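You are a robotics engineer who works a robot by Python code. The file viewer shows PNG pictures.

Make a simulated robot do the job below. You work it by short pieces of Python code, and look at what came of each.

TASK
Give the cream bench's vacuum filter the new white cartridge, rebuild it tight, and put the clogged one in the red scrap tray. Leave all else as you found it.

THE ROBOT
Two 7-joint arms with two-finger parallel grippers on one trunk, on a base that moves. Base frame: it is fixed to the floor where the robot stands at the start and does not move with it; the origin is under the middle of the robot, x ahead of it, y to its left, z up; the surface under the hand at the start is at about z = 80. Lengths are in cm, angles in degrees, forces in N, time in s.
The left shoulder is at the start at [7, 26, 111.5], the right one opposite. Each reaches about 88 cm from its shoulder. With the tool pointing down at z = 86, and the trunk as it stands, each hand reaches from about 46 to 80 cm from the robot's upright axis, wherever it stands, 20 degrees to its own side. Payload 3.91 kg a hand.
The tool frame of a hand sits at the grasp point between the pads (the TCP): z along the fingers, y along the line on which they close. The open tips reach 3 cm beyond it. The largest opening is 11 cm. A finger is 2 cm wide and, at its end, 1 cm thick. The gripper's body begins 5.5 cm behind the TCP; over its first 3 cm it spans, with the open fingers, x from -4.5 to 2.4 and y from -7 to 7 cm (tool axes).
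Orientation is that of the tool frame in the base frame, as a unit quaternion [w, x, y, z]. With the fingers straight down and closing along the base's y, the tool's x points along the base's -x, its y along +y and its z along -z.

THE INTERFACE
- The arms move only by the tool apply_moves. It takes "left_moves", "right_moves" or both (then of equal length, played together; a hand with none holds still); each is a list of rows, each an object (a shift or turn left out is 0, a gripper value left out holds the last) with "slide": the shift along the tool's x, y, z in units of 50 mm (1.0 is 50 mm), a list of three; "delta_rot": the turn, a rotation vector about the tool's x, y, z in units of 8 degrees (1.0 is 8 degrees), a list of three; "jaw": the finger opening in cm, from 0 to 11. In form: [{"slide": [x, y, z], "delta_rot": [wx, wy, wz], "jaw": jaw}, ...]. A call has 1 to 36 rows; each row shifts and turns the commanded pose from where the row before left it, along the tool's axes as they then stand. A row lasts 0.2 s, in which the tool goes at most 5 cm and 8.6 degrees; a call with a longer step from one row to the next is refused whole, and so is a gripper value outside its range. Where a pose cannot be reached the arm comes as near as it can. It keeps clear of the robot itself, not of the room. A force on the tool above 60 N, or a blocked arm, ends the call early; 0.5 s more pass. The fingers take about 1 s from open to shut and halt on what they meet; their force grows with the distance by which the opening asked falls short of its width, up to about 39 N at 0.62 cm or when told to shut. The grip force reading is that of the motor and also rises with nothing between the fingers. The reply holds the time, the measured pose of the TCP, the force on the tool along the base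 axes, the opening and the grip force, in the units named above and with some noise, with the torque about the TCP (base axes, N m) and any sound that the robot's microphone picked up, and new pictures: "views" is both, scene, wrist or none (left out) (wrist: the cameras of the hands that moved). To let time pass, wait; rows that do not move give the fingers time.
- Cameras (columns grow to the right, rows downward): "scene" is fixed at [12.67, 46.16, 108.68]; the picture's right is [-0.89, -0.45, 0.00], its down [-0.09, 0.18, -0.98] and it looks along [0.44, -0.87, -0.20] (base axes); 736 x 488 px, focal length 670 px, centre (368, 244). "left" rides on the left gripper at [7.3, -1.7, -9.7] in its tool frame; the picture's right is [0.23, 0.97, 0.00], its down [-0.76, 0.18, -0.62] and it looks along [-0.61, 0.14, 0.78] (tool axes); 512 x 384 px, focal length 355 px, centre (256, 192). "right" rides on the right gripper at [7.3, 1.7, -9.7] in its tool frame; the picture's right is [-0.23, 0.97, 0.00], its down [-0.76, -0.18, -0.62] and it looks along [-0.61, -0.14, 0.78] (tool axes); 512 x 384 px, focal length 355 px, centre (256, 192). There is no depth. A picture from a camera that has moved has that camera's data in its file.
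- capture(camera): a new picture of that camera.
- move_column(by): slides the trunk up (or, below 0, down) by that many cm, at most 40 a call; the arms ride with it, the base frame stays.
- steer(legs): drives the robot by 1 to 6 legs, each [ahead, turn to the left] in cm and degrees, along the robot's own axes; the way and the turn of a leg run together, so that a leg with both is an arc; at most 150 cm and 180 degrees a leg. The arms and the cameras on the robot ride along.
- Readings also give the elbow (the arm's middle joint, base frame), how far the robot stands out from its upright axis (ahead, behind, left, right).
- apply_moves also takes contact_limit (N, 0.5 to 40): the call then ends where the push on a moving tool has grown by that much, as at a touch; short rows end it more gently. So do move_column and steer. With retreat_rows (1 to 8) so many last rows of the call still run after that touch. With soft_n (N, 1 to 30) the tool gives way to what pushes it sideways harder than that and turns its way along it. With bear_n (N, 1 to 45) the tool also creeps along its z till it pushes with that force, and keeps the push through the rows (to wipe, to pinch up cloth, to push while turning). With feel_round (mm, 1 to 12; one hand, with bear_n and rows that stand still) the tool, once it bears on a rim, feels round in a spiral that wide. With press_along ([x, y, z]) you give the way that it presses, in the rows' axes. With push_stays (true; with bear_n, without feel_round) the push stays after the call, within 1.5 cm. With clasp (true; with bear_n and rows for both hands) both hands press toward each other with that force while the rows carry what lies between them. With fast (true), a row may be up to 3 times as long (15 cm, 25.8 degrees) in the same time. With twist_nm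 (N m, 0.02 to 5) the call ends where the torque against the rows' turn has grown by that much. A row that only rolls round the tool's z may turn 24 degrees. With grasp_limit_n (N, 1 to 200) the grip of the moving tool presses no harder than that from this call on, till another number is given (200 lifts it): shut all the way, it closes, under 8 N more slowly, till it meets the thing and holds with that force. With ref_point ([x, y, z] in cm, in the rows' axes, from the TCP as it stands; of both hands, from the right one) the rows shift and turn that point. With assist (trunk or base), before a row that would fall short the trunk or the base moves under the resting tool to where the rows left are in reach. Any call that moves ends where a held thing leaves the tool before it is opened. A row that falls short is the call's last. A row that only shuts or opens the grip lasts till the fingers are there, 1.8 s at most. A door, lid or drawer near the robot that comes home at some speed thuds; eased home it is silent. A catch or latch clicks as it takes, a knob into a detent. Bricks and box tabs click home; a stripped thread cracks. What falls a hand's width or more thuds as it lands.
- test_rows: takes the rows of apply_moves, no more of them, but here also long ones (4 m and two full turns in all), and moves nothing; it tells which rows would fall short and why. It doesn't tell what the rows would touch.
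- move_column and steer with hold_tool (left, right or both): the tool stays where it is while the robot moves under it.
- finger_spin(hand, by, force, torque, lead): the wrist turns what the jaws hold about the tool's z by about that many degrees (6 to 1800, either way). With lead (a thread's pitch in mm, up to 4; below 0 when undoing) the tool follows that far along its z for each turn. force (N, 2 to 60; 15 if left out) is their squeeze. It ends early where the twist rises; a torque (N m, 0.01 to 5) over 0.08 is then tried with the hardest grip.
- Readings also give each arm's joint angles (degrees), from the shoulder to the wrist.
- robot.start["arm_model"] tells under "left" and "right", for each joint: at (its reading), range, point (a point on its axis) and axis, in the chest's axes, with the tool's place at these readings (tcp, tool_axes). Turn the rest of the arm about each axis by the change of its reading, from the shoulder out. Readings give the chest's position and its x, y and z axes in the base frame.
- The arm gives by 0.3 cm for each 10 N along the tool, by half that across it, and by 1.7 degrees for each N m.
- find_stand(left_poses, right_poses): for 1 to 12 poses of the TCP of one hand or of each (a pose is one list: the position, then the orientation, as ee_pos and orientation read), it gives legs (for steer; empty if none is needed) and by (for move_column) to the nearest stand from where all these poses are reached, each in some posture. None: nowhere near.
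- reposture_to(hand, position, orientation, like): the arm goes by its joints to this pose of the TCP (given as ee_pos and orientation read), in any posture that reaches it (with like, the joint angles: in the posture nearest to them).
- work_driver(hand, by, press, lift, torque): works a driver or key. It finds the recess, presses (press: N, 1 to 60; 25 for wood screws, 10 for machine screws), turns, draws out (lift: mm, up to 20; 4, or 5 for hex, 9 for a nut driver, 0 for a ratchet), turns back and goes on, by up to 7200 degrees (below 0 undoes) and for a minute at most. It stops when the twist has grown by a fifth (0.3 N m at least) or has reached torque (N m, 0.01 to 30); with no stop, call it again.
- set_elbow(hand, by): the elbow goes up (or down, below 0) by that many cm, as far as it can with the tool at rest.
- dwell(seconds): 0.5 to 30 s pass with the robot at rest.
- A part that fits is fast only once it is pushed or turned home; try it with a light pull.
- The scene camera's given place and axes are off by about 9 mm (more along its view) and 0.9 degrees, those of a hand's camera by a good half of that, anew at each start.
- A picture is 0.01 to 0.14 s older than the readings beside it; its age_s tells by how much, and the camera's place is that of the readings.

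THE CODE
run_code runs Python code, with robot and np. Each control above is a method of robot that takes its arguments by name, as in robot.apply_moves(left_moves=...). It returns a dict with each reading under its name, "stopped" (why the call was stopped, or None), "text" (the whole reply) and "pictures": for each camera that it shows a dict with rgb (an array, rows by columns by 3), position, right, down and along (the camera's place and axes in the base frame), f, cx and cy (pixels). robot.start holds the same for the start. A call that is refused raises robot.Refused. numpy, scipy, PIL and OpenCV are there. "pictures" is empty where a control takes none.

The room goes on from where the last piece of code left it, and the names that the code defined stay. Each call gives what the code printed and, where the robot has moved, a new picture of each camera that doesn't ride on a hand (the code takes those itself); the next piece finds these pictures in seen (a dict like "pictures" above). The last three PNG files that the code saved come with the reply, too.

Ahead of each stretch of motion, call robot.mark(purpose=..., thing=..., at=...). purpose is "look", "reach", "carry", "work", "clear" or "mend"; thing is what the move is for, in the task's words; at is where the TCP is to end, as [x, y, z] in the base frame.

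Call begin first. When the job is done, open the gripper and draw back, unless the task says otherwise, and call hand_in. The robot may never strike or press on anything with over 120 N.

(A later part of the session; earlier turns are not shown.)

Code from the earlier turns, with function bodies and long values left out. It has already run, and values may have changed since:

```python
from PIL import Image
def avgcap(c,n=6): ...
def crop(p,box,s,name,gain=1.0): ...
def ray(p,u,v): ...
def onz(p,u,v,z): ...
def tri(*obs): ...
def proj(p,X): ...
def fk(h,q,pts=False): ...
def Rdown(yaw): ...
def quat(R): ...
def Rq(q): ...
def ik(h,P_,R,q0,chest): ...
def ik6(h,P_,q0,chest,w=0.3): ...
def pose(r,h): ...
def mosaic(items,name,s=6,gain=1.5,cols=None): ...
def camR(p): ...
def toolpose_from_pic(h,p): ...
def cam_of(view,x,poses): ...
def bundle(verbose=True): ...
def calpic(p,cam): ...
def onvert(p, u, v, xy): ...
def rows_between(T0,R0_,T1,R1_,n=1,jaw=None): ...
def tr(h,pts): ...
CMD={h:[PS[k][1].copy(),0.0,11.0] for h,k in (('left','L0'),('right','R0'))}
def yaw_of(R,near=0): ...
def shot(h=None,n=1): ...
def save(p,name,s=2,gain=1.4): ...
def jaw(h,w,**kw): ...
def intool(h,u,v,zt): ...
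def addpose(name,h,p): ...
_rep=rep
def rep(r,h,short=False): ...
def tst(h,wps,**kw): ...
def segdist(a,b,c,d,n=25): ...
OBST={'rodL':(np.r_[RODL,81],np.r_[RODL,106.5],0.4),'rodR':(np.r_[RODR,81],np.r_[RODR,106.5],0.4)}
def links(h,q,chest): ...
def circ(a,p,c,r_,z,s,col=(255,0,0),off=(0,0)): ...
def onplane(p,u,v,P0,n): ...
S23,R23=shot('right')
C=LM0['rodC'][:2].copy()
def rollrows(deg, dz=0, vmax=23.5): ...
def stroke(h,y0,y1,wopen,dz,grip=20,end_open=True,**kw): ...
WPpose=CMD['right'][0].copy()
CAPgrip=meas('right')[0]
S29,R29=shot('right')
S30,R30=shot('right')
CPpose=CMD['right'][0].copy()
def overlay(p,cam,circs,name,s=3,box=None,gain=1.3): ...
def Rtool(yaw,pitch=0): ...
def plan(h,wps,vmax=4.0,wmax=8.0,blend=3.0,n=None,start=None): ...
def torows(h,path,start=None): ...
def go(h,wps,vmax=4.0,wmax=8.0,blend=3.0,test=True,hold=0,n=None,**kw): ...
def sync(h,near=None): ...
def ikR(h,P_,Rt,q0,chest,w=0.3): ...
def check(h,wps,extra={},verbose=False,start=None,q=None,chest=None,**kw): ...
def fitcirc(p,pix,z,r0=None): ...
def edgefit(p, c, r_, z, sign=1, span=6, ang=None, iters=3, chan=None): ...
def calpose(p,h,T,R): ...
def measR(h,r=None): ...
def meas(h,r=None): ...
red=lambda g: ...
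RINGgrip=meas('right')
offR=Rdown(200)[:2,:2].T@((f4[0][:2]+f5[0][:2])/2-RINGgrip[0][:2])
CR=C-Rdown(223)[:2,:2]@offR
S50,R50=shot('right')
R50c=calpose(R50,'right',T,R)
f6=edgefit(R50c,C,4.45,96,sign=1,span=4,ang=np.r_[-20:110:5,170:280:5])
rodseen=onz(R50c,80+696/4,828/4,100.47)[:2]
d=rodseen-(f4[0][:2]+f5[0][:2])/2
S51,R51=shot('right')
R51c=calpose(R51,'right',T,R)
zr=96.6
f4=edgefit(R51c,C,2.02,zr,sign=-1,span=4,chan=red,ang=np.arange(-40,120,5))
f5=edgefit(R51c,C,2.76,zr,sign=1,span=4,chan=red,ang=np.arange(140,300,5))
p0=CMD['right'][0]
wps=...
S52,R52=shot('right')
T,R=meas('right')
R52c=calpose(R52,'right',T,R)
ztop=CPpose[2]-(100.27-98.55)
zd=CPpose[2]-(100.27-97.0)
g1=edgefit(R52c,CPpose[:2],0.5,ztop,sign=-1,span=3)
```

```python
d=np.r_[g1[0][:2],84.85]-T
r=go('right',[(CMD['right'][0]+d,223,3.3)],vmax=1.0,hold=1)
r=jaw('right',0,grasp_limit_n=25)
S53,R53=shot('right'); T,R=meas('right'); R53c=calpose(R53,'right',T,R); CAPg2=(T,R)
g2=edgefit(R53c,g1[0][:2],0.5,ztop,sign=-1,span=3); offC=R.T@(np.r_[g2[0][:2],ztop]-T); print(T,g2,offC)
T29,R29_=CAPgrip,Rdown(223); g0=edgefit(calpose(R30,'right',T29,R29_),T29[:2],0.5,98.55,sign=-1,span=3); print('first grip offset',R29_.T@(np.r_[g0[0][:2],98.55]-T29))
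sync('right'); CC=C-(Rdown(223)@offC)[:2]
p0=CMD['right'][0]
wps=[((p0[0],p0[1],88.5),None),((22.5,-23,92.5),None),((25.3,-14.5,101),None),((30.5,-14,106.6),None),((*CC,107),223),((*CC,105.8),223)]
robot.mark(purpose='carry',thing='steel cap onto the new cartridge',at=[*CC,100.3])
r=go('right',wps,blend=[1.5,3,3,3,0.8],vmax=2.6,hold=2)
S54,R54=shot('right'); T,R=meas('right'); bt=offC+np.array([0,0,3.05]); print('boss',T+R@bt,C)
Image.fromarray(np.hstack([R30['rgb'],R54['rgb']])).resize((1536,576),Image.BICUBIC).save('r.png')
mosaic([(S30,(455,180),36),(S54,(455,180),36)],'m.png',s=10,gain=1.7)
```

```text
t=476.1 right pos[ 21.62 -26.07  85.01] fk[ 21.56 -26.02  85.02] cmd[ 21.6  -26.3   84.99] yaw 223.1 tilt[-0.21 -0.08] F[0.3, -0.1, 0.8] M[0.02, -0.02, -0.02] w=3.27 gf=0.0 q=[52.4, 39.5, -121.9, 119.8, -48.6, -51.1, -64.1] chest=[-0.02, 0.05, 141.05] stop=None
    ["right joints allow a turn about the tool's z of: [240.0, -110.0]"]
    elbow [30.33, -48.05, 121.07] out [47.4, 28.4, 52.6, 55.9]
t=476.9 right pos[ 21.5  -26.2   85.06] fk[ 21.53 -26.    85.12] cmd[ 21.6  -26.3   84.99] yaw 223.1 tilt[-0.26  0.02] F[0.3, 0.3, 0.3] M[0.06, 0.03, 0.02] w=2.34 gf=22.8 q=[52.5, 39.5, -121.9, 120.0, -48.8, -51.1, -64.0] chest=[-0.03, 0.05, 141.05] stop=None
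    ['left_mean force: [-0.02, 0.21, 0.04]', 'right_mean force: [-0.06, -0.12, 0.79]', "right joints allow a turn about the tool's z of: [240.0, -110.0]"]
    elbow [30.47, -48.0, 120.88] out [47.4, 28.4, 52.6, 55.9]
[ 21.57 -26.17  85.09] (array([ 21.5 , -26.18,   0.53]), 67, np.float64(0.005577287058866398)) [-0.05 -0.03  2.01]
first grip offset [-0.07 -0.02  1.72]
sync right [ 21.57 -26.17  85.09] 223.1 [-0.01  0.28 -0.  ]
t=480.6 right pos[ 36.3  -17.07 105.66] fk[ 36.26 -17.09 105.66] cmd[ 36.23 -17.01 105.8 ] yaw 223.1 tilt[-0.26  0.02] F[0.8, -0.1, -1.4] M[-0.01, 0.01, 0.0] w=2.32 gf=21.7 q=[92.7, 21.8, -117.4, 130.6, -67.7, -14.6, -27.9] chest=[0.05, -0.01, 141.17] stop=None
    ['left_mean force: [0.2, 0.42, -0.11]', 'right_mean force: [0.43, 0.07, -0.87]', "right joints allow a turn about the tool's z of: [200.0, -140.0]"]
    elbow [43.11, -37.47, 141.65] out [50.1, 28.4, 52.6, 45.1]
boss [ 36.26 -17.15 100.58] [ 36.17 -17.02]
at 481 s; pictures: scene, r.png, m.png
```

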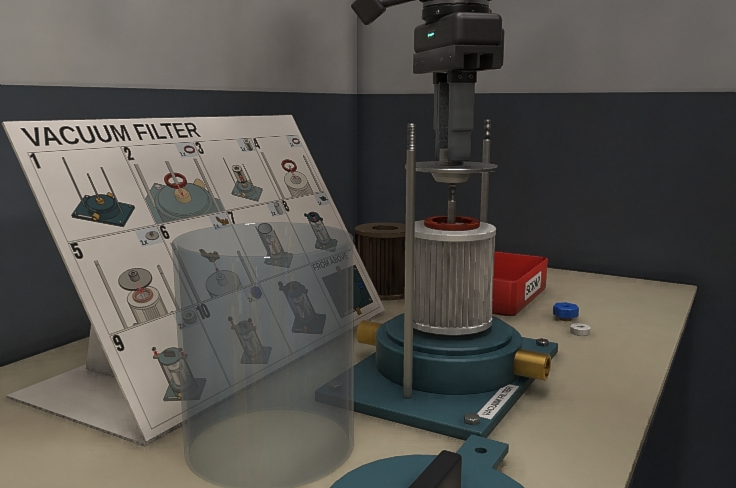

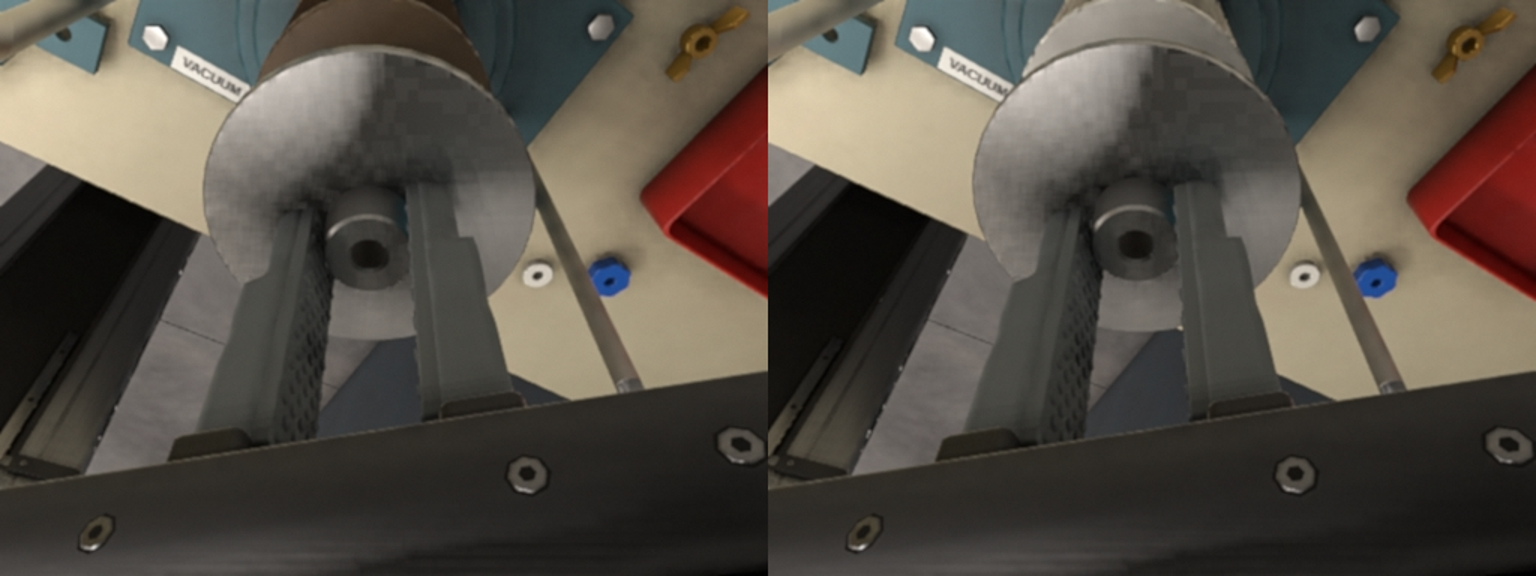

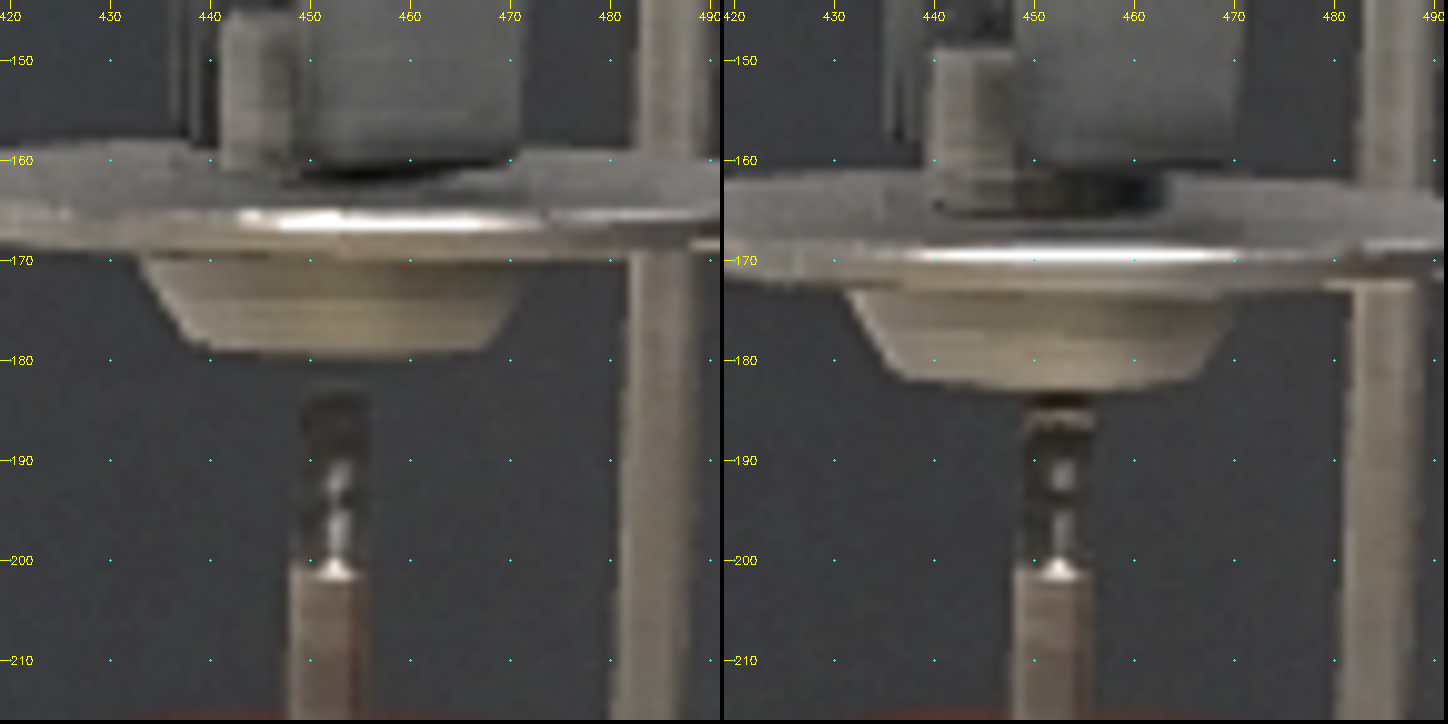

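```python
p0=CMD['right'][0]+[-0.17,0.06,0]
r=go('right',[(p0,None),(p0+[0,0,-1.5],None)],vmax=0.3,blend=0.05,contact_limit=4)
if not r['stopped']:
    r=go('right',[(p0+[0,0,-5.7],None)],vmax=0.45,contact_limit=5)
S55,R55=shot('right'); save(R55,'r.png')
mosaic([(S29,(455,215),48),(S55,(455,215),48)],'m.png',s=8,gain=1.6)
```

```text
t=482.4 right pos[ 36.15 -17.09 104.2 ] fk[ 36.18 -17.05 104.19] cmd[ 36.06 -16.95 104.3 ] yaw 223.1 tilt[-0.26  0.02] F[0.6, -0.6, -1.3] M[-0.01, 0.01, 0.03] w=2.32 gf=22.6 q=[90.6, 21.6, -118.1, 129.1, -67.3, -16.5, -29.1] chest=[0.04, -0.0, 141.16] stop=None
    ["right joints allow a turn about the tool's z of: [200.0, -140.0]"]
    elbow [43.38, -37.63, 140.13] out [50.3, 28.4, 52.6, 44.9]
t=485.3 right pos[ 36.12 -16.85 100.46] fk[ 36.15 -16.99 100.52] cmd[ 36.06 -16.95 100.1 ] yaw 222.6 tilt[-0.32 -0.12] F[0.5, 0.1, -0.9] M[0.01, -0.04, 0.02] w=2.32 gf=22.4 q=[85.4, 21.5, -119.4, 124.6, -65.8, -20.5, -32.8] chest=[0.06, -0.02, 141.15] stop=stopped in row 12 (right hand): the force on the tool changed by as much as was asked; the commanded pose now lies on the row's line, as far along as the tool got
    ["right joints allow a turn about the tool's z of: [200.0, -140.0]", "stopped in row 12 (right hand): the force on the tool changed by as much as was asked; the commanded pose now lies on the row's line, as far along as the tool got"]
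    elbow [43.07, -37.22, 136.75] out [50.2, 28.4, 52.6, 44.7]
sync right [ 36.15 -16.98 100.49] 222.6 [-0.02  0.28 -0.  ]
at 485 s; pictures: scene, r.png, m.png
```

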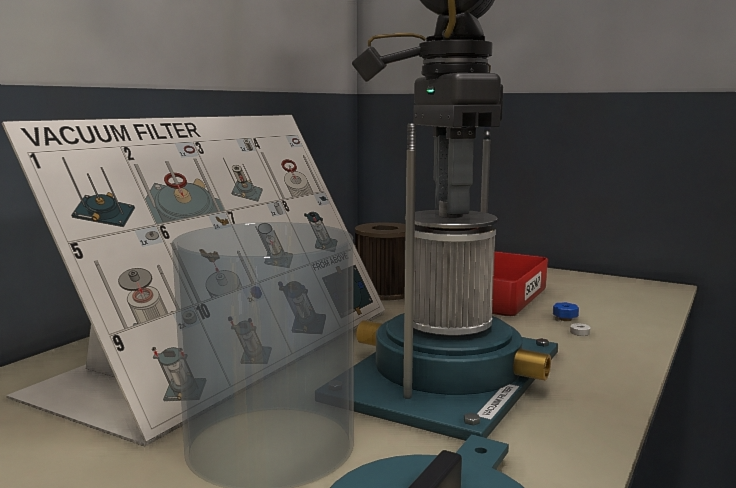

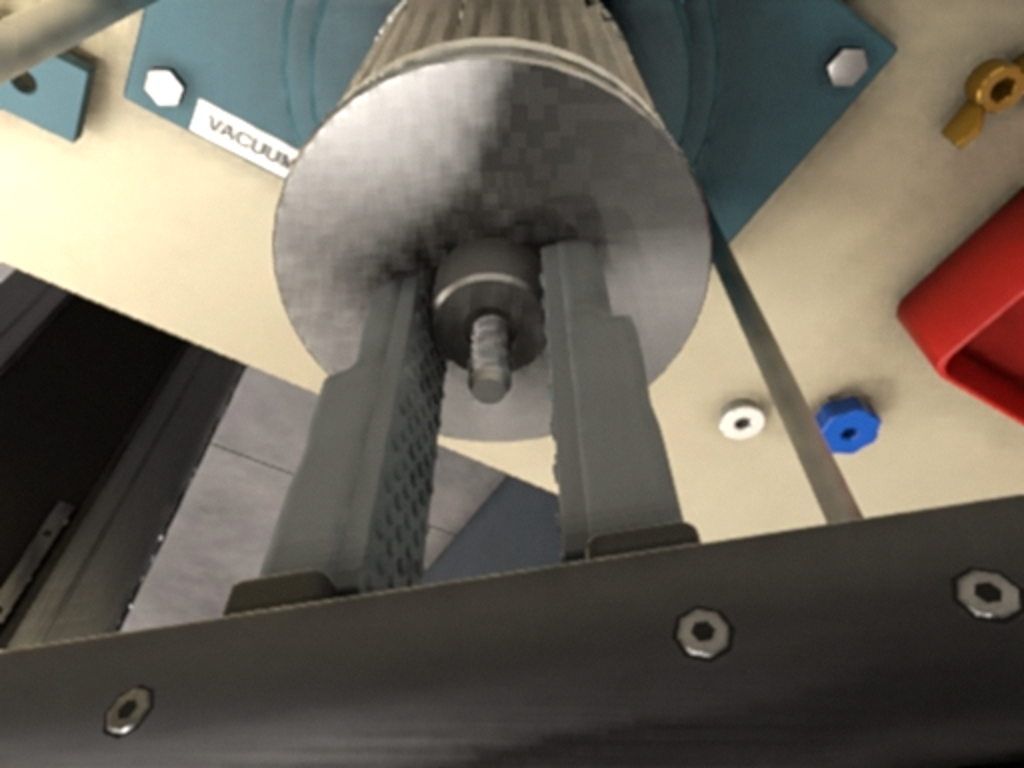

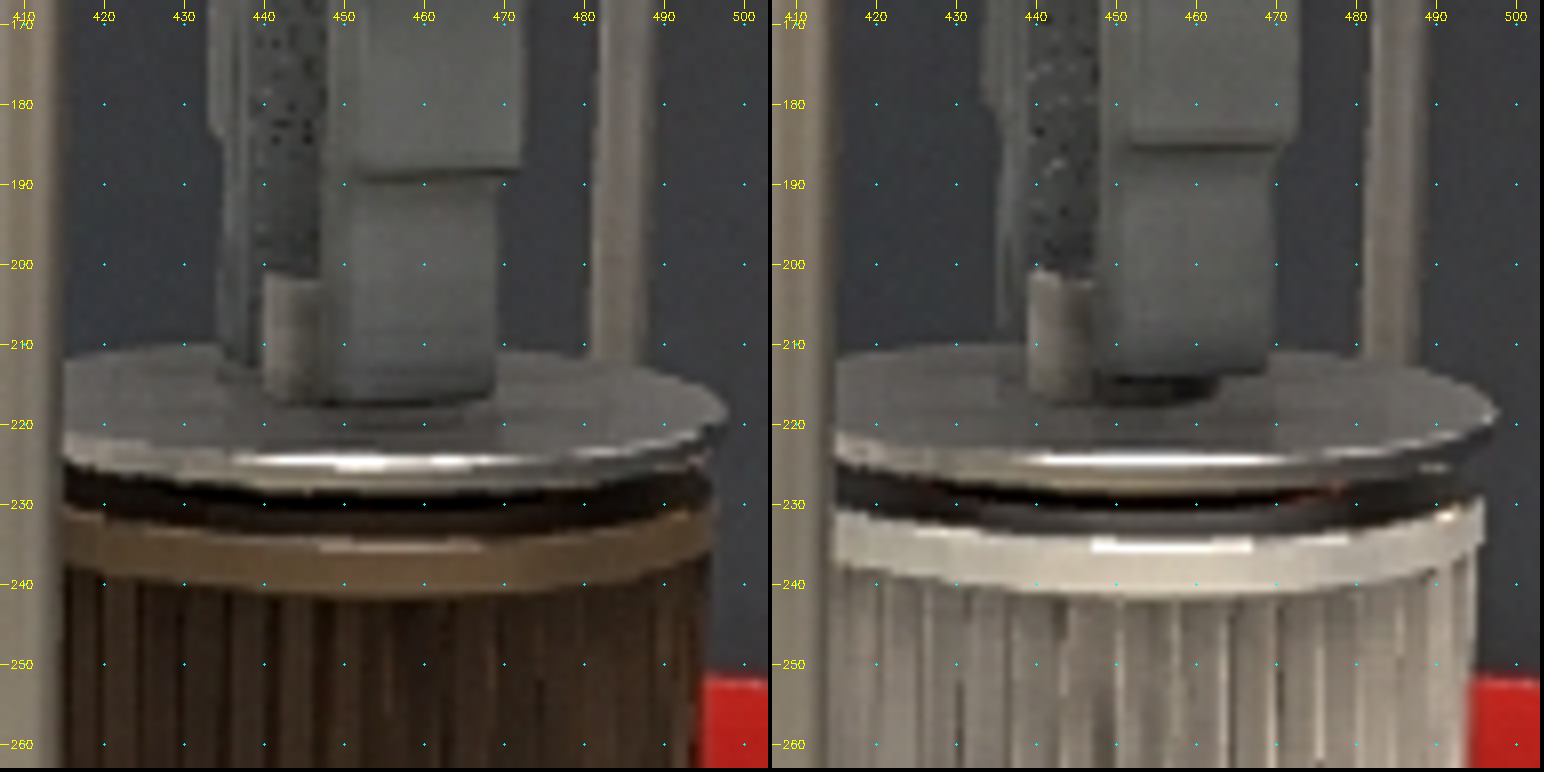

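```python
robot.mark(purpose='clear',thing='steel cap',at=[*C,106])
jaw('right',3.8); S56,R56=shot('right')
p0=CMD['right'][0]
wps=[((p0[0],p0[1],107),None),((46,-20,106.5),245,5),((46,-31,101),262,6.2),((*WPpose[:2],92),267.7,6.2),((*WPpose[:2],86.5),267.7,6.2)]
check('right',wps,blend=[2,4,4,3],vmax=3.0)
robot.mark(purpose='reach',thing='brass wing nut',at=[*WPpose])
r=go('right',wps,blend=[2,4,4,3],vmax=3.0,hold=1)
S57,R57=shot('right'); T,R=meas('right'); R57c=calpose(R57,'right',T,R); print(T)
mosaic([(R57,(246,130),70)],'m.png',s=8,gain=1.3)
```

```text
t=486.0 right pos[ 36.17 -16.83 100.45] fk[ 36.2  -16.93 100.51] cmd[ 36.15 -16.98 100.49] yaw 222.6 tilt[-0.32 -0.12] F[-0.2, -0.5, -0.1] M[0.02, 0.01, 0.01] w=3.84 gf=0.1 q=[85.4, 21.5, -119.4, 124.4, -65.7, -20.4, -33.1] chest=[0.02, 0.01, 141.16] stop=None
    ['left_mean force: [-0.41, -0.05, 0.19]', 'right_mean force: [0.09, -0.41, -0.24]', "right joints allow a turn about the tool's z of: [200.0, -140.0]"]
    elbow [43.08, -37.31, 136.82] out [50.2, 28.4, 52.6, 44.7]
elbow y min -50.9 joint margin 13 err 0.0 end q [  59.   43.  -99.   86.  -58.  -20. -139.] {('body', 'rodL'): (4.5, [36.0, -17.0, 101.0]), ('body', 'rodR'): (2.9, [36.0, -17.0, 101.0])}
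t=490.1 right pos[ 44.85 -34.22  86.39] fk[ 44.88 -34.24  86.22] cmd[ 45.01 -34.44  86.5 ] yaw 267.9 tilt[-0.32  0.17] F[0.1, 0.6, -0.5] M[-0.01, 0.02, 0.0] w=6.23 gf=0.0 q=[72.3, 38.9, -124.5, 88.3, -44.1, -12.1, -129.5] chest=[0.05, -0.03, 140.9] stop=None
    ["right joints allow a turn about the tool's z of: [330.0, -50.0]"]
    elbow [35.82, -47.87, 129.6] out [52.4, 28.4, 52.6, 56.2]
[ 44.88 -34.26  86.3 ]
at 490 s; pictures: scene, m.png
```

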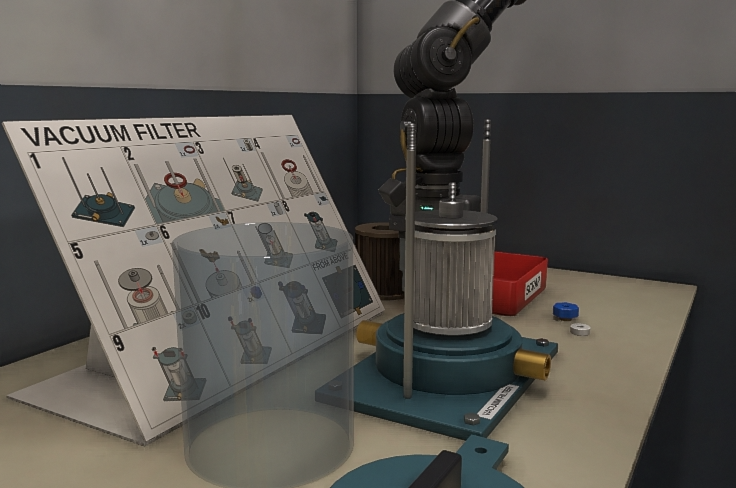

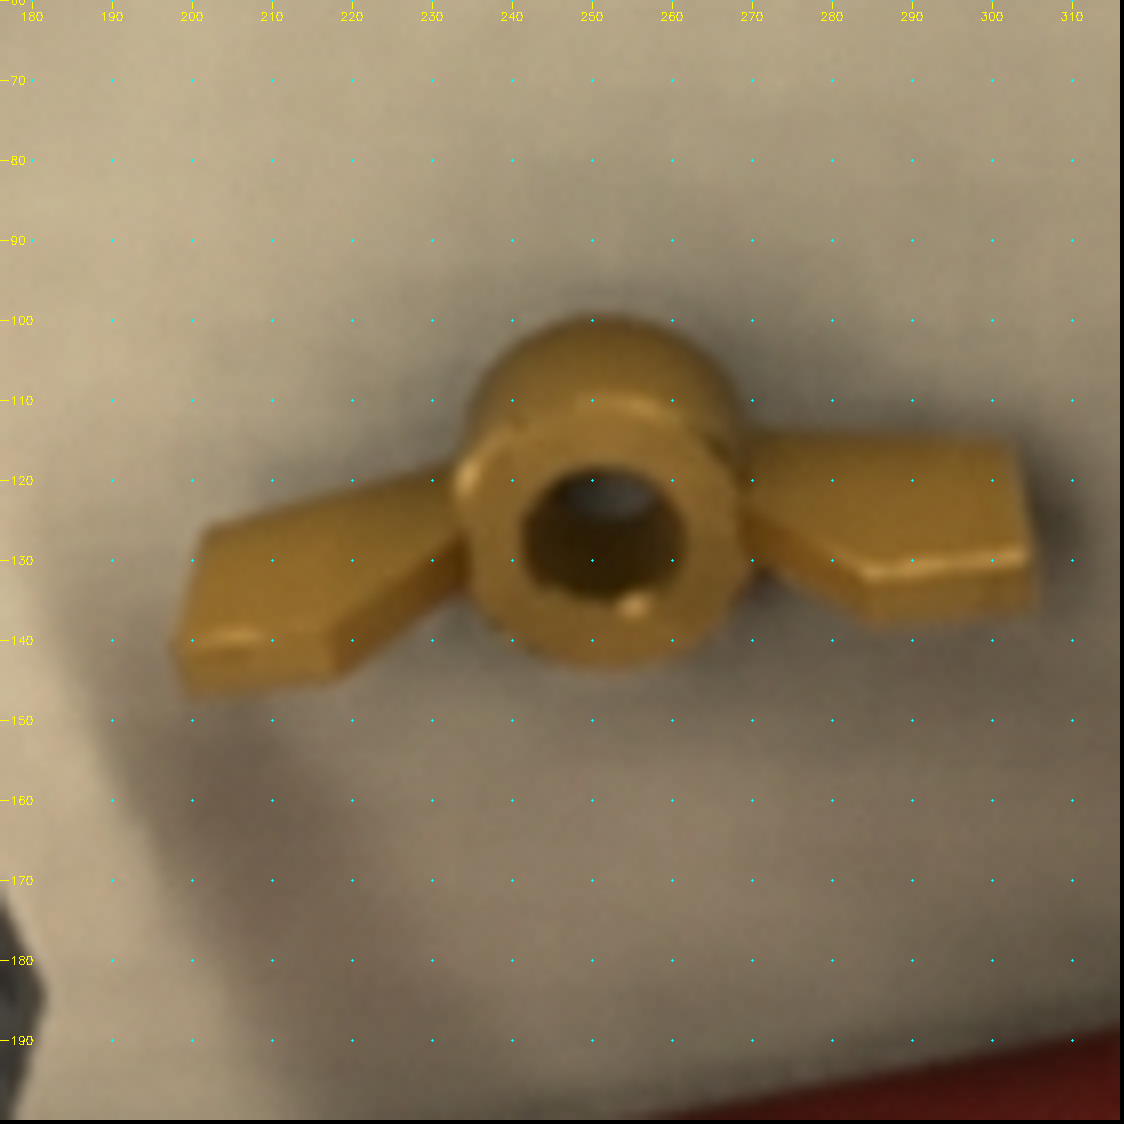

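```python
hc=onz(R57c,251.5,127,81.2); w1=onz(R57c,198.5,143.7,82.28); w2=onz(R57c,305,132.7,82.28); wa=np.degrees(np.arctan2(*(w2-w1)[1::-1])); print(hc,(w1+w2)/2,np.linalg.norm(w1-w2),wa)
yw=270+wa; wc=(hc[:2]+(w1+w2)[:2]/2)/2; sync('right')
r=go('right',[(np.r_[wc,83.35],yw,5.6)],vmax=1.0,hold=1)
r=jaw('right',0,grasp_limit_n=20)
S58,R58=shot('right'); T,R=meas('right'); R58c=calpose(R58,'right',T,R)
g3=edgefit(R58c,wc,0.48,81.2,sign=-1,span=3); offW=R.T@(np.r_[g3[0][:2],80.0]-T); print(T,g3,offW)
sync('right'); CW=C-(Rdown(308)@offW)[:2]; p0=CMD['right'][0]
wps=[((p0[0],p0[1],92),None),((46,-30,102),278),((45,-19,106),296),((*CW,106),308),((*CW,104.3),308)]
check('right',wps,blend=[3,4,4,1],vmax=2.8)
robot.mark(purpose='carry',thing='brass wing nut onto the centre rod',at=[*CW,102.5])
r=go('right',wps,blend=[3,4,4,1],vmax=2.8,hold=2)
S59,R59=shot('right'); T,R=meas('right'); print('nut bottom',T+R@offW,C)
mosaic([(R58,(246,160),70),(R59,(246,160),70),(S59,(453,175),36)],'m.png',s=7,gain=1.4,cols=2)
```

```text
[ 45.02 -34.35  81.2 ] [ 45.03 -34.32  82.28] 4.677774330505557 -8.991100292458814
sync right [ 44.88 -34.26  86.3 ] 268.0 [0.1  0.37 0.  ]
t=491.4 right pos[ 45.17 -34.56  83.44] fk[ 45.12 -34.42  83.31] cmd[ 45.02 -34.34  83.35] yaw 260.9 tilt[-0.09 -0.07] F[-0.1, 0.1, 0.4] M[0.0, 0.04, 0.0] w=5.63 gf=0.0 q=[68.0, 37.2, -123.1, 82.4, -42.0, -11.7, -125.6] chest=[0.05, -0.04, 140.9] stop=None
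    ["right joints allow a turn about the tool's z of: [330.0, -50.0]"]
    elbow [35.89, -46.7, 127.51] out [52.4, 28.4, 52.6, 55.2]
t=492.3 right pos[ 45.15 -34.6   83.42] fk[ 45.09 -34.55  83.3 ] cmd[ 45.02 -34.34  83.35] yaw 261.0 tilt[0.41 0.05] F[-0.2, 0.0, -0.1] M[-0.01, -0.02, 0.01] w=4.71 gf=17.8 q=[67.9, 37.6, -123.1, 82.7, -41.5, -12.1, -125.8] chest=[0.06, -0.01, 140.91] stop=None
    ['left_mean force: [-0.14, 0.18, -0.06]', 'right_mean force: [-0.14, 0.01, 0.14]', "right joints allow a turn about the tool's z of: [330.0, -50.0]"]
    elbow [35.55, -46.93, 127.74] out [52.2, 28.4, 52.6, 55.3]
[ 45.16 -34.58  83.36] (array([ 45.22, -34.45,   0.44]), 72, np.float64(0.015013997818044633)) [0.13 0.02 3.36]
sync right [ 45.16 -34.58  83.36] 261.0 [ 0.04 -0.31 -0.  ]
elbow y min -50.9 joint margin 13 err 0.0 end q [  93.   21. -121.  130.  -64.  -16. -114.] {('body', 'rodR'): (3.9, [46.0, -28.0, 103.0])}
t=496.4 right pos[ 36.22 -17.09 104.55] fk[ 36.18 -17.04 104.54] cmd[ 36.24 -17.14 104.3 ] yaw 307.9 tilt[-0.15 -0.05] F[0.5, 0.0, -0.8] M[-0.02, -0.04, 0.02] w=4.71 gf=17.1 q=[90.7, 21.5, -118.0, 129.3, -67.6, -16.5, -113.7] chest=[0.03, 0.04, 141.39] stop=None
    ['left_mean force: [-0.36, -0.05, 0.06]', 'right_mean force: [-0.24, 0.02, -1.12]', "right joints allow a turn about the tool's z of: [280.0, -60.0]"]
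    elbow [42.83, -37.18, 140.37] out [50.2, 28.4, 52.7, 44.9]
nut bottom [ 36.15 -17.01 101.19] [ 36.17 -17.02]
at 496 s; pictures: scene, m.png
```

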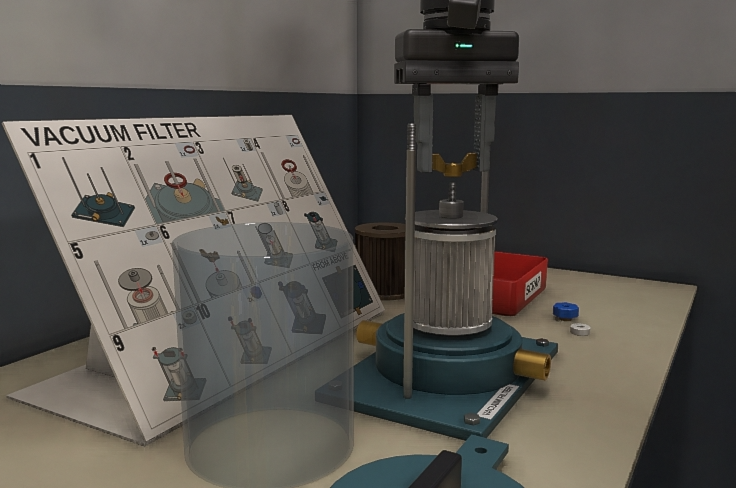

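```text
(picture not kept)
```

```python
rt=intool('right',247.6,115.6,T[2]-98.55); nt=intool('right',246.0,158.8,3.36-1.2); print(rt,nt)
d=R@np.r_[(rt-nt)[:2],0]; print(d)
p0=CMD['right'][0]+0.6*d
r=go('right',[(p0+[0,0,-0.4],None),(p0+[0,0,-2.6],None)],vmax=0.25,blend=0.1,contact_limit=3)
S60,R60=shot('right'); T,R=meas('right'); print('nut bottom',T+R@offW)
mosaic([(R60,(246,160),70),(S60,(453,185),36)],'m.png',s=7,gain=1.4,cols=2)
```

```text
[0.08 0.02 6.  ] [0.13 0.03 2.16]
[ 0.02 -0.05  0.  ]
t=499.0 right pos[ 36.1  -17.07 102.56] fk[ 36.15 -17.   102.5 ] cmd[ 36.25 -17.17 101.7 ] yaw 307.8 tilt[0.25 0.26] F[-0.2, -0.7, 0.2] M[0.0, 0.01, 0.0] w=4.71 gf=17.4 q=[89.2, 21.2, -119.8, 127.7, -65.8, -18.8, -115.1] chest=[-0.04, 0.06, 140.9] stop=stopped in row 11 (right hand): the force on the tool changed by as much as was asked; the commanded pose now lies on the row's line, as far along as the tool got
    ["right joints allow a turn about the tool's z of: [280.0, -50.0]", "stopped in row 11 (right hand): the force on the tool changed by as much as was asked; the commanded pose now lies on the row's line, as far along as the tool got"]
    elbow [43.19, -37.17, 138.98] out [50.4, 28.4, 52.6, 44.6]
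sync right [ 36.16 -17.08 102.52] 307.8 [ 0.12 -0.28  0.  ]
nut bottom [ 36.12 -16.96  99.16]
at 499 s; pictures: scene, m.png
```

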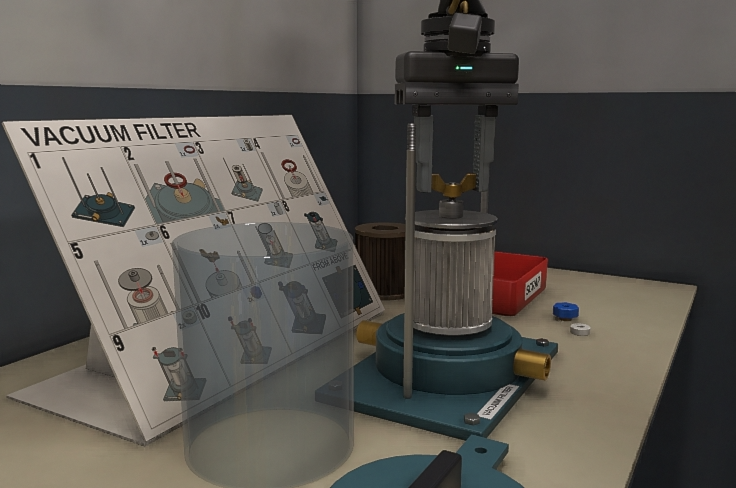

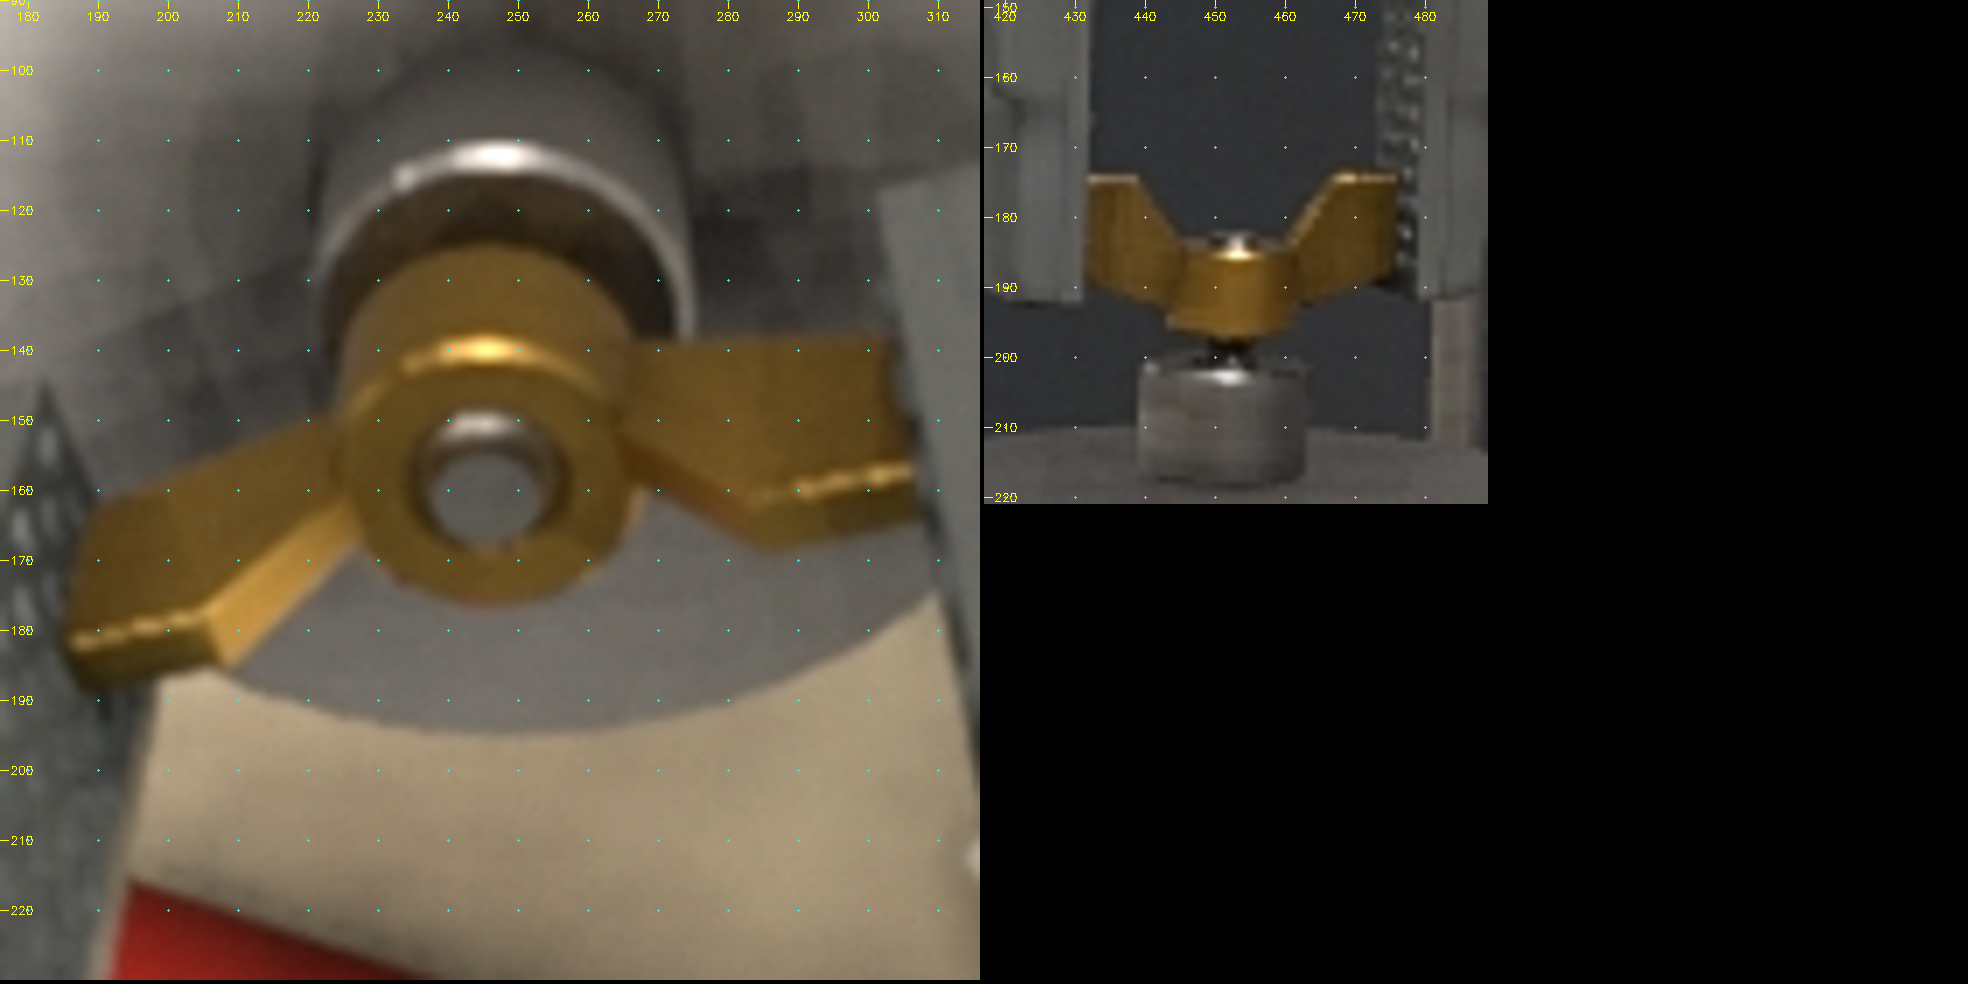

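```python
robot.mark(purpose='work',thing='brass wing nut: screw tight',at=[*C,101.9])
n=22; rows=[{'slide':[0,0,(0.0625/n+(0.04 if i<2 else 0))/5],'delta_rot':[0,0,180/n/8]} for i in range(n)]
r=robot.apply_moves(right_moves=rows,ref_point=[0.11,0.01,0],twist_nm=0.3); rep(r,'right'); CMD['right'][1]=128
S61=shot()
r=jaw('right',5.9); sync('right',128)
S62,R62=shot('right')
mosaic([(R62,(246,160),70),(S60,(453,190),26),(S62,(453,190),26)],'m.png',s=7,gain=1.4,cols=2)
```

```text
t=503.7 right pos[ 36.18 -16.9  102.42] fk[ 36.19 -16.86 102.53] cmd[ 36.16 -17.08 102.52] yaw 128.0 tilt[ 0.05 -0.15] F[-2.3, -3.0, 0.4] M[-0.01, 0.01, 0.02] w=4.71 gf=17.3 q=[86.8, 22.0, -115.4, 127.7, -70.4, -18.3, 65.3] chest=[0.07, -0.01, 140.69] stop=None
    ["right joints allow a turn about the tool's z of: [100.0, -230.0]"]
    elbow [43.0, -37.58, 136.9] out [50.2, 28.4, 52.4, 45.0]
t=504.7 right pos[ 36.2  -16.8  102.46] fk[ 36.25 -16.76 102.52] cmd[ 36.16 -17.08 102.52] yaw 127.9 tilt[ 0.05 -0.15] F[0.7, 0.6, -0.3] M[0.0, 0.03, 0.01] w=5.96 gf=0.1 q=[86.8, 21.9, -115.4, 127.6, -70.4, -18.3, 65.3] chest=[0.09, 0.03, 140.69] stop=None
    ['left_mean force: [0.03, -0.35, -0.11]', 'right_mean force: [-0.47, -1.25, 0.19]', "right joints allow a turn about the tool's z of: [100.0, -230.0]"]
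    elbow [42.99, -37.53, 137.34] out [50.2, 28.4, 52.5, 44.9]
sync right [ 36.24 -16.86 102.48] 127.9 [-0.21 -0.06 -0.  ]
at 505 s; pictures: scene, m.png
```

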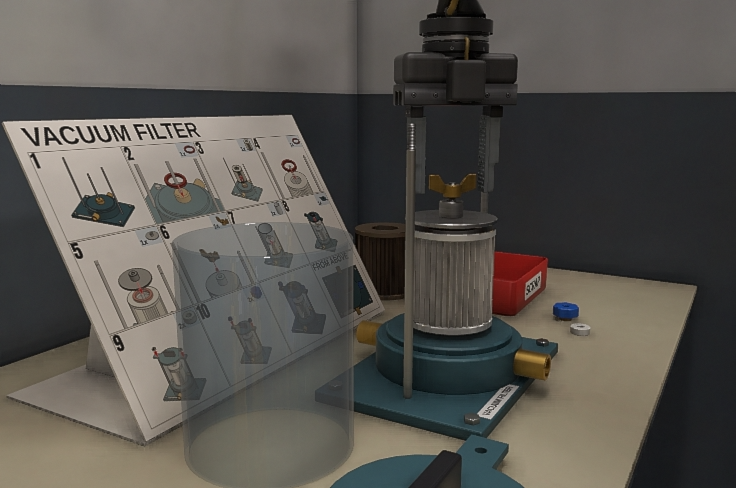

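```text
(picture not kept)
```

```python
T,R=meas('right'); rt=intool('right',248,160.7,T[2]-100.47); print(rt); d=R@np.r_[rt[:2],0]
def stroke2(h,y0,y1,wopen,dz,shift=np.zeros(3),grip=20,end_open=True,twist=None,vturn=23.5):
    rows=[]
    if abs(y0-CMD[h][1])>0.05:
        rows+=rollrows(y0-CMD[h][1]); rows[0]['slide']=[float(x) for x in Rdown(CMD[h][1]).T@shift/5]; CMD[h][0]=CMD[h][0]+shift
    rows+=[{'jaw':0.0}]+rollrows(y1-y0,dz,vmax=vturn)
    if end_open: rows+=[{'jaw':wopen}]
    kw={'twist_nm':twist} if twist else {}
    r=robot.apply_moves(**{h+'_moves':rows},grasp_limit_n=grip,**kw)
    CMD[h][1]=y1; CMD[h][0]=CMD[h][0]+[0,0,dz]; CMD[h][2]=wopen if end_open else 0
    _rep(r,h)
    if r['stopped']: sync(h,(y0+y1)/2)
    return r
ims=[S60,S62]
for i in range(5):
    r=stroke2('right',308,128,5.9,-0.0625,shift=d if i==0 else np.zeros(3),twist=0.3); ims.append(shot())
    if r['stopped']: break
ims.append(S23)
mosaic([(p,(452,190),26) for p in ims],'m.png',s=7,gain=1.7,cols=4)
```

```text
[0.12 0.12 2.01]
t=510.7 right pos[ 36.07 -16.97 102.37] fk[ 36.1  -16.92 102.36] cmd[ 36.22 -17.02 102.42] yaw 128.0 tilt[ 0.05 -0.15] F[0.1, 0.3, -0.1] M[0.03, -0.03, -0.02] w=5.96 gf=0.0 q=[86.7, 21.9, -116.0, 127.5, -69.9, -18.7, 64.9] chest=[0.04, 0.0, 140.8] stop=None
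    ["right joints allow a turn about the tool's z of: [100.0, -230.0]"]
t=516.4 right pos[ 36.18 -16.89 102.35] fk[ 36.16 -16.95 102.39] cmd[ 36.22 -17.02 102.36] yaw 127.8 tilt[ 0.36 -0.05] F[-0.6, 0.0, 0.6] M[0.0, 0.02, -0.01] w=5.96 gf=0.0 q=[85.8, 22.5, -115.2, 127.4, -70.4, -19.5, 64.7] chest=[0.03, -0.01, 141.03] stop=None
    ["right joints allow a turn about the tool's z of: [100.0, -230.0]"]
t=522.3 right pos[ 35.97 -16.91 102.38] fk[ 36.11 -16.99 102.41] cmd[ 36.22 -17.02 102.29] yaw 127.8 tilt[-0.05  0.15] F[0.5, 0.3, -0.4] M[0.0, 0.0, -0.01] w=5.96 gf=0.1 q=[86.1, 22.4, -115.8, 127.2, -69.7, -19.0, 64.3] chest=[0.05, -0.01, 141.11] stop=None
    ["right joints allow a turn about the tool's z of: [100.0, -230.0]"]
t=528.1 right pos[ 36.06 -17.15 102.22] fk[ 35.98 -17.07 102.19] cmd[ 36.22 -17.02 102.23] yaw 128.3 tilt[ 0.11 -0.31] F[0.3, 0.1, 0.8] M[-0.01, 0.01, -0.02] w=5.96 gf=0.0 q=[86.1, 22.1, -116.3, 127.1, -69.7, -19.3, 64.2] chest=[-0.04, 0.02, 141.08] stop=None
    ["right joints allow a turn about the tool's z of: [100.0, -230.0]"]
t=534.0 right pos[ 36.15 -17.02 102.23] fk[ 36.2  -16.82 102.14] cmd[ 36.22 -17.02 102.17] yaw 128.3 tilt[ 0.05 -0.15] F[-0.6, -0.5, -0.1] M[0.03, 0.0, -0.02] w=5.88 gf=0.0 q=[86.3, 21.9, -115.9, 127.2, -70.0, -18.9, 64.4] chest=[0.14, 0.08, 140.79] stop=None
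    ["right joints allow a turn about the tool's z of: [100.0, -230.0]"]
at 534 s; pictures: scene, m.png
```

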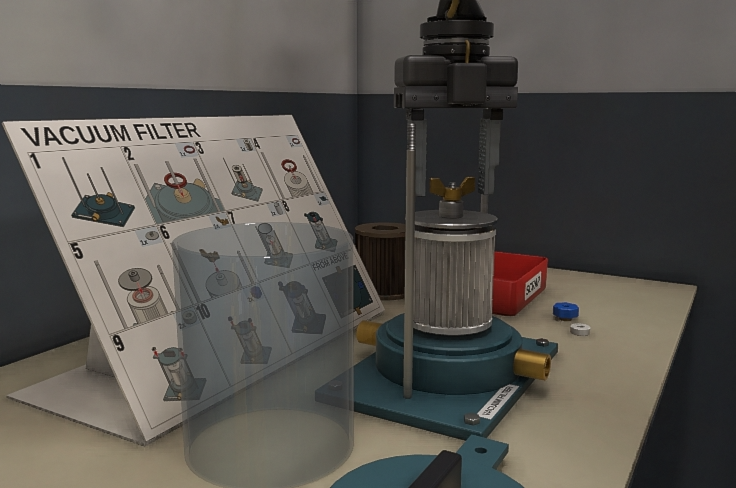

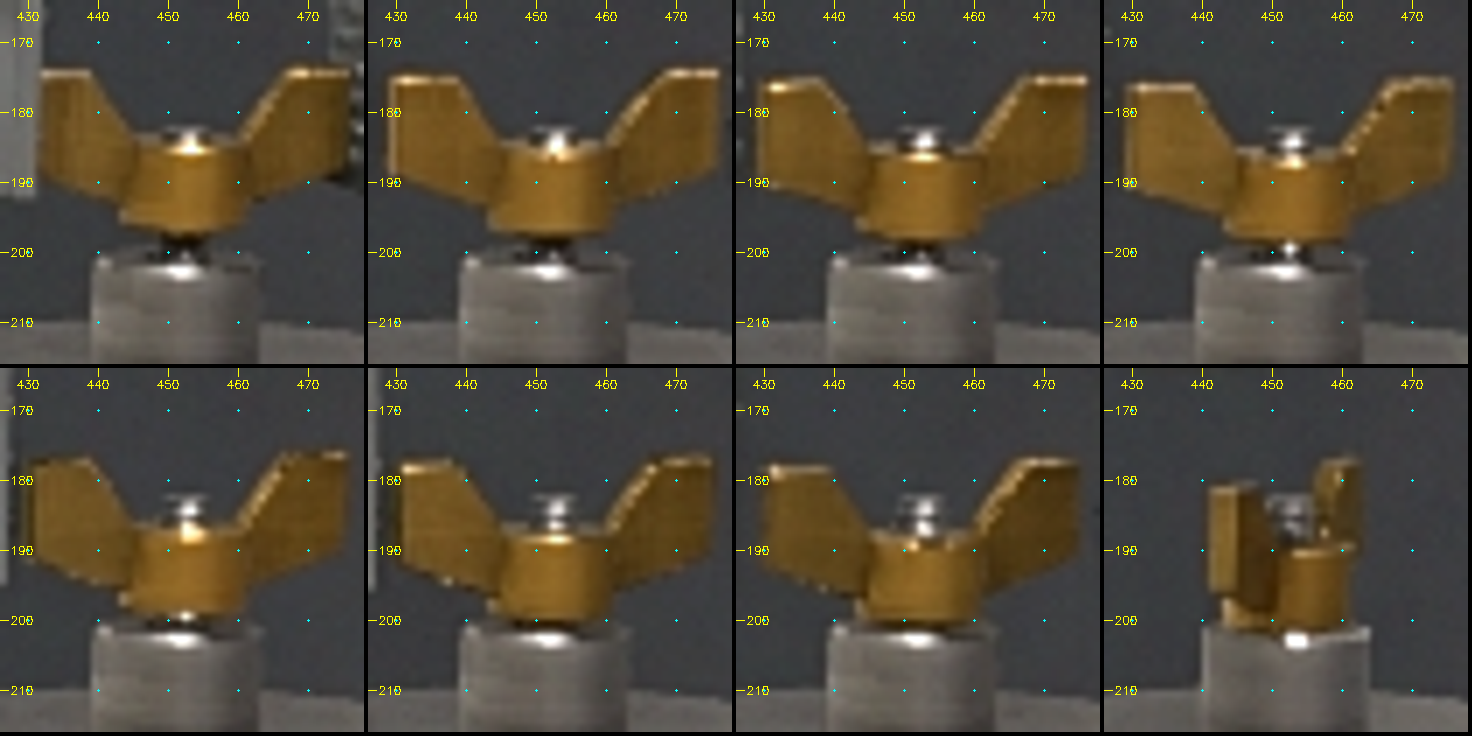

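```python
S63,R63=shot('right'); T,R=meas('right'); R63c=calpose(R63,'right',T,R)
mosaic([(R63,(246,160),72)],'m.png',s=8,gain=0.9)
```

```text
at 534 s; pictures: m.png
```

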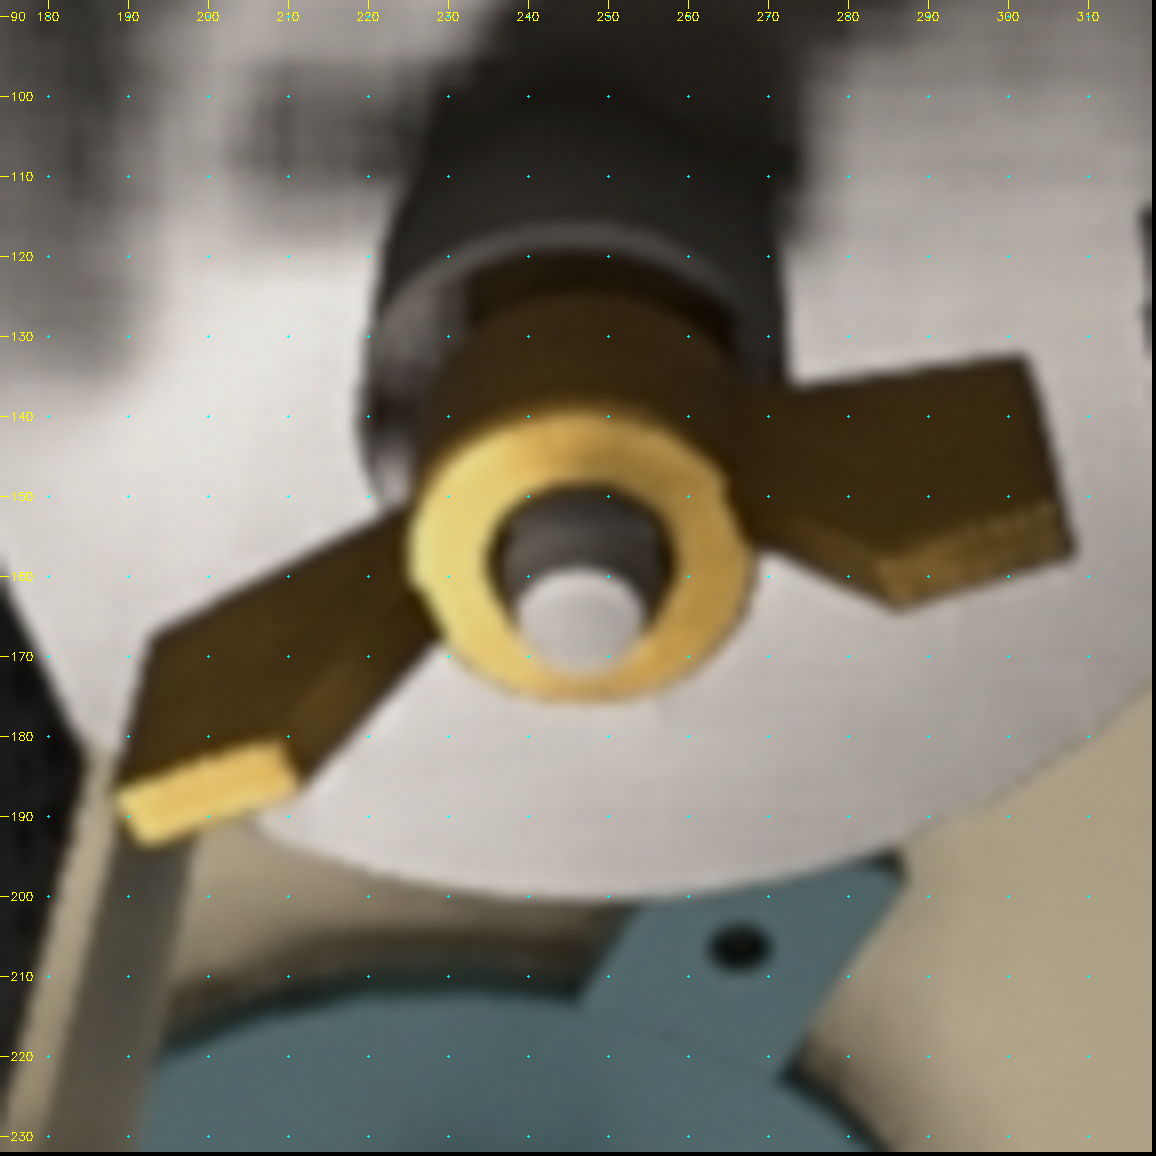

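```python
w1=onz(R63c,190.5,190.5,100.95); w2=onz(R63c,307,154,100.95); wa=np.degrees(np.arctan2(*(w2-w1)[1::-1])); print(wa%180,np.linalg.norm(w1-w2),(w1+w2)/2,intool('right',246.5,165.5,T[2]-100.47))
Y0=(wa-90)%180+180; print(Y0)
r=stroke2('right',Y0,Y0-180,5.9,-0.0625,twist=0.2,vturn=12,grip=30); ims=[shot()]
if not r['stopped']:
    r=robot.apply_moves(right_moves=rollrows(181)+[{'jaw':0.0}],grasp_limit_n=200); CMD['right'][1]=Y0+1; CMD['right'][2]=0
    n=30; rows=[{'slide':[0,0,0.0625/n/5],'delta_rot':[0,0,180/n/8]} for i in range(n)]
    r=robot.apply_moves(right_moves=rows,twist_nm=0.2); rep(r,'right'); sync('right',Y0-90); ims.append(shot())
mosaic([(p,(452,190),26) for p in ims+[S23]],'m.png',s=9,gain=1.7,cols=4)
```

```text
45.19261354576915 4.662699172765916 [ 36.19 -17.08 100.95] [0.1  0.06 1.73]
315.1926135457692
t=541.1 right pos[ 36.25 -17.02 102.09] fk[ 36.26 -16.98 102.12] cmd[ 36.22 -17.02 102.11] yaw 135.2 tilt[-0.17  0.19] F[-0.6, -0.1, 0.9] M[0.0, 0.03, 0.01] w=5.9 gf=0.0 q=[86.4, 22.5, -116.2, 127.1, -69.2, -18.9, 56.8] chest=[0.14, 0.09, 140.84] stop=None
    ["right joints allow a turn about the tool's z of: [110.0, -230.0]"]
t=551.8 right pos[ 36.22 -16.95 102.06] fk[ 36.21 -17.03 102.08] cmd[ 36.22 -17.02 102.11] yaw 136.2 tilt[-0.04 -0.11] F[2.1, -1.0, -0.3] M[-0.08, 0.21, 0.09] w=4.66 gf=38.9 q=[86.0, 22.1, -116.3, 126.9, -69.5, -19.4, 56.0] chest=[0.18, -0.03, 141.1] stop=None
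    ["right joints allow a turn about the tool's z of: [110.0, -230.0]"]
    elbow [42.92, -37.37, 137.38] out [50.3, 28.4, 52.6, 45.0]
sync right [ 36.26 -17.06 102.05] 136.2 [-0.16  0.01 -0.  ]
at 552 s; pictures: scene, m.png
```

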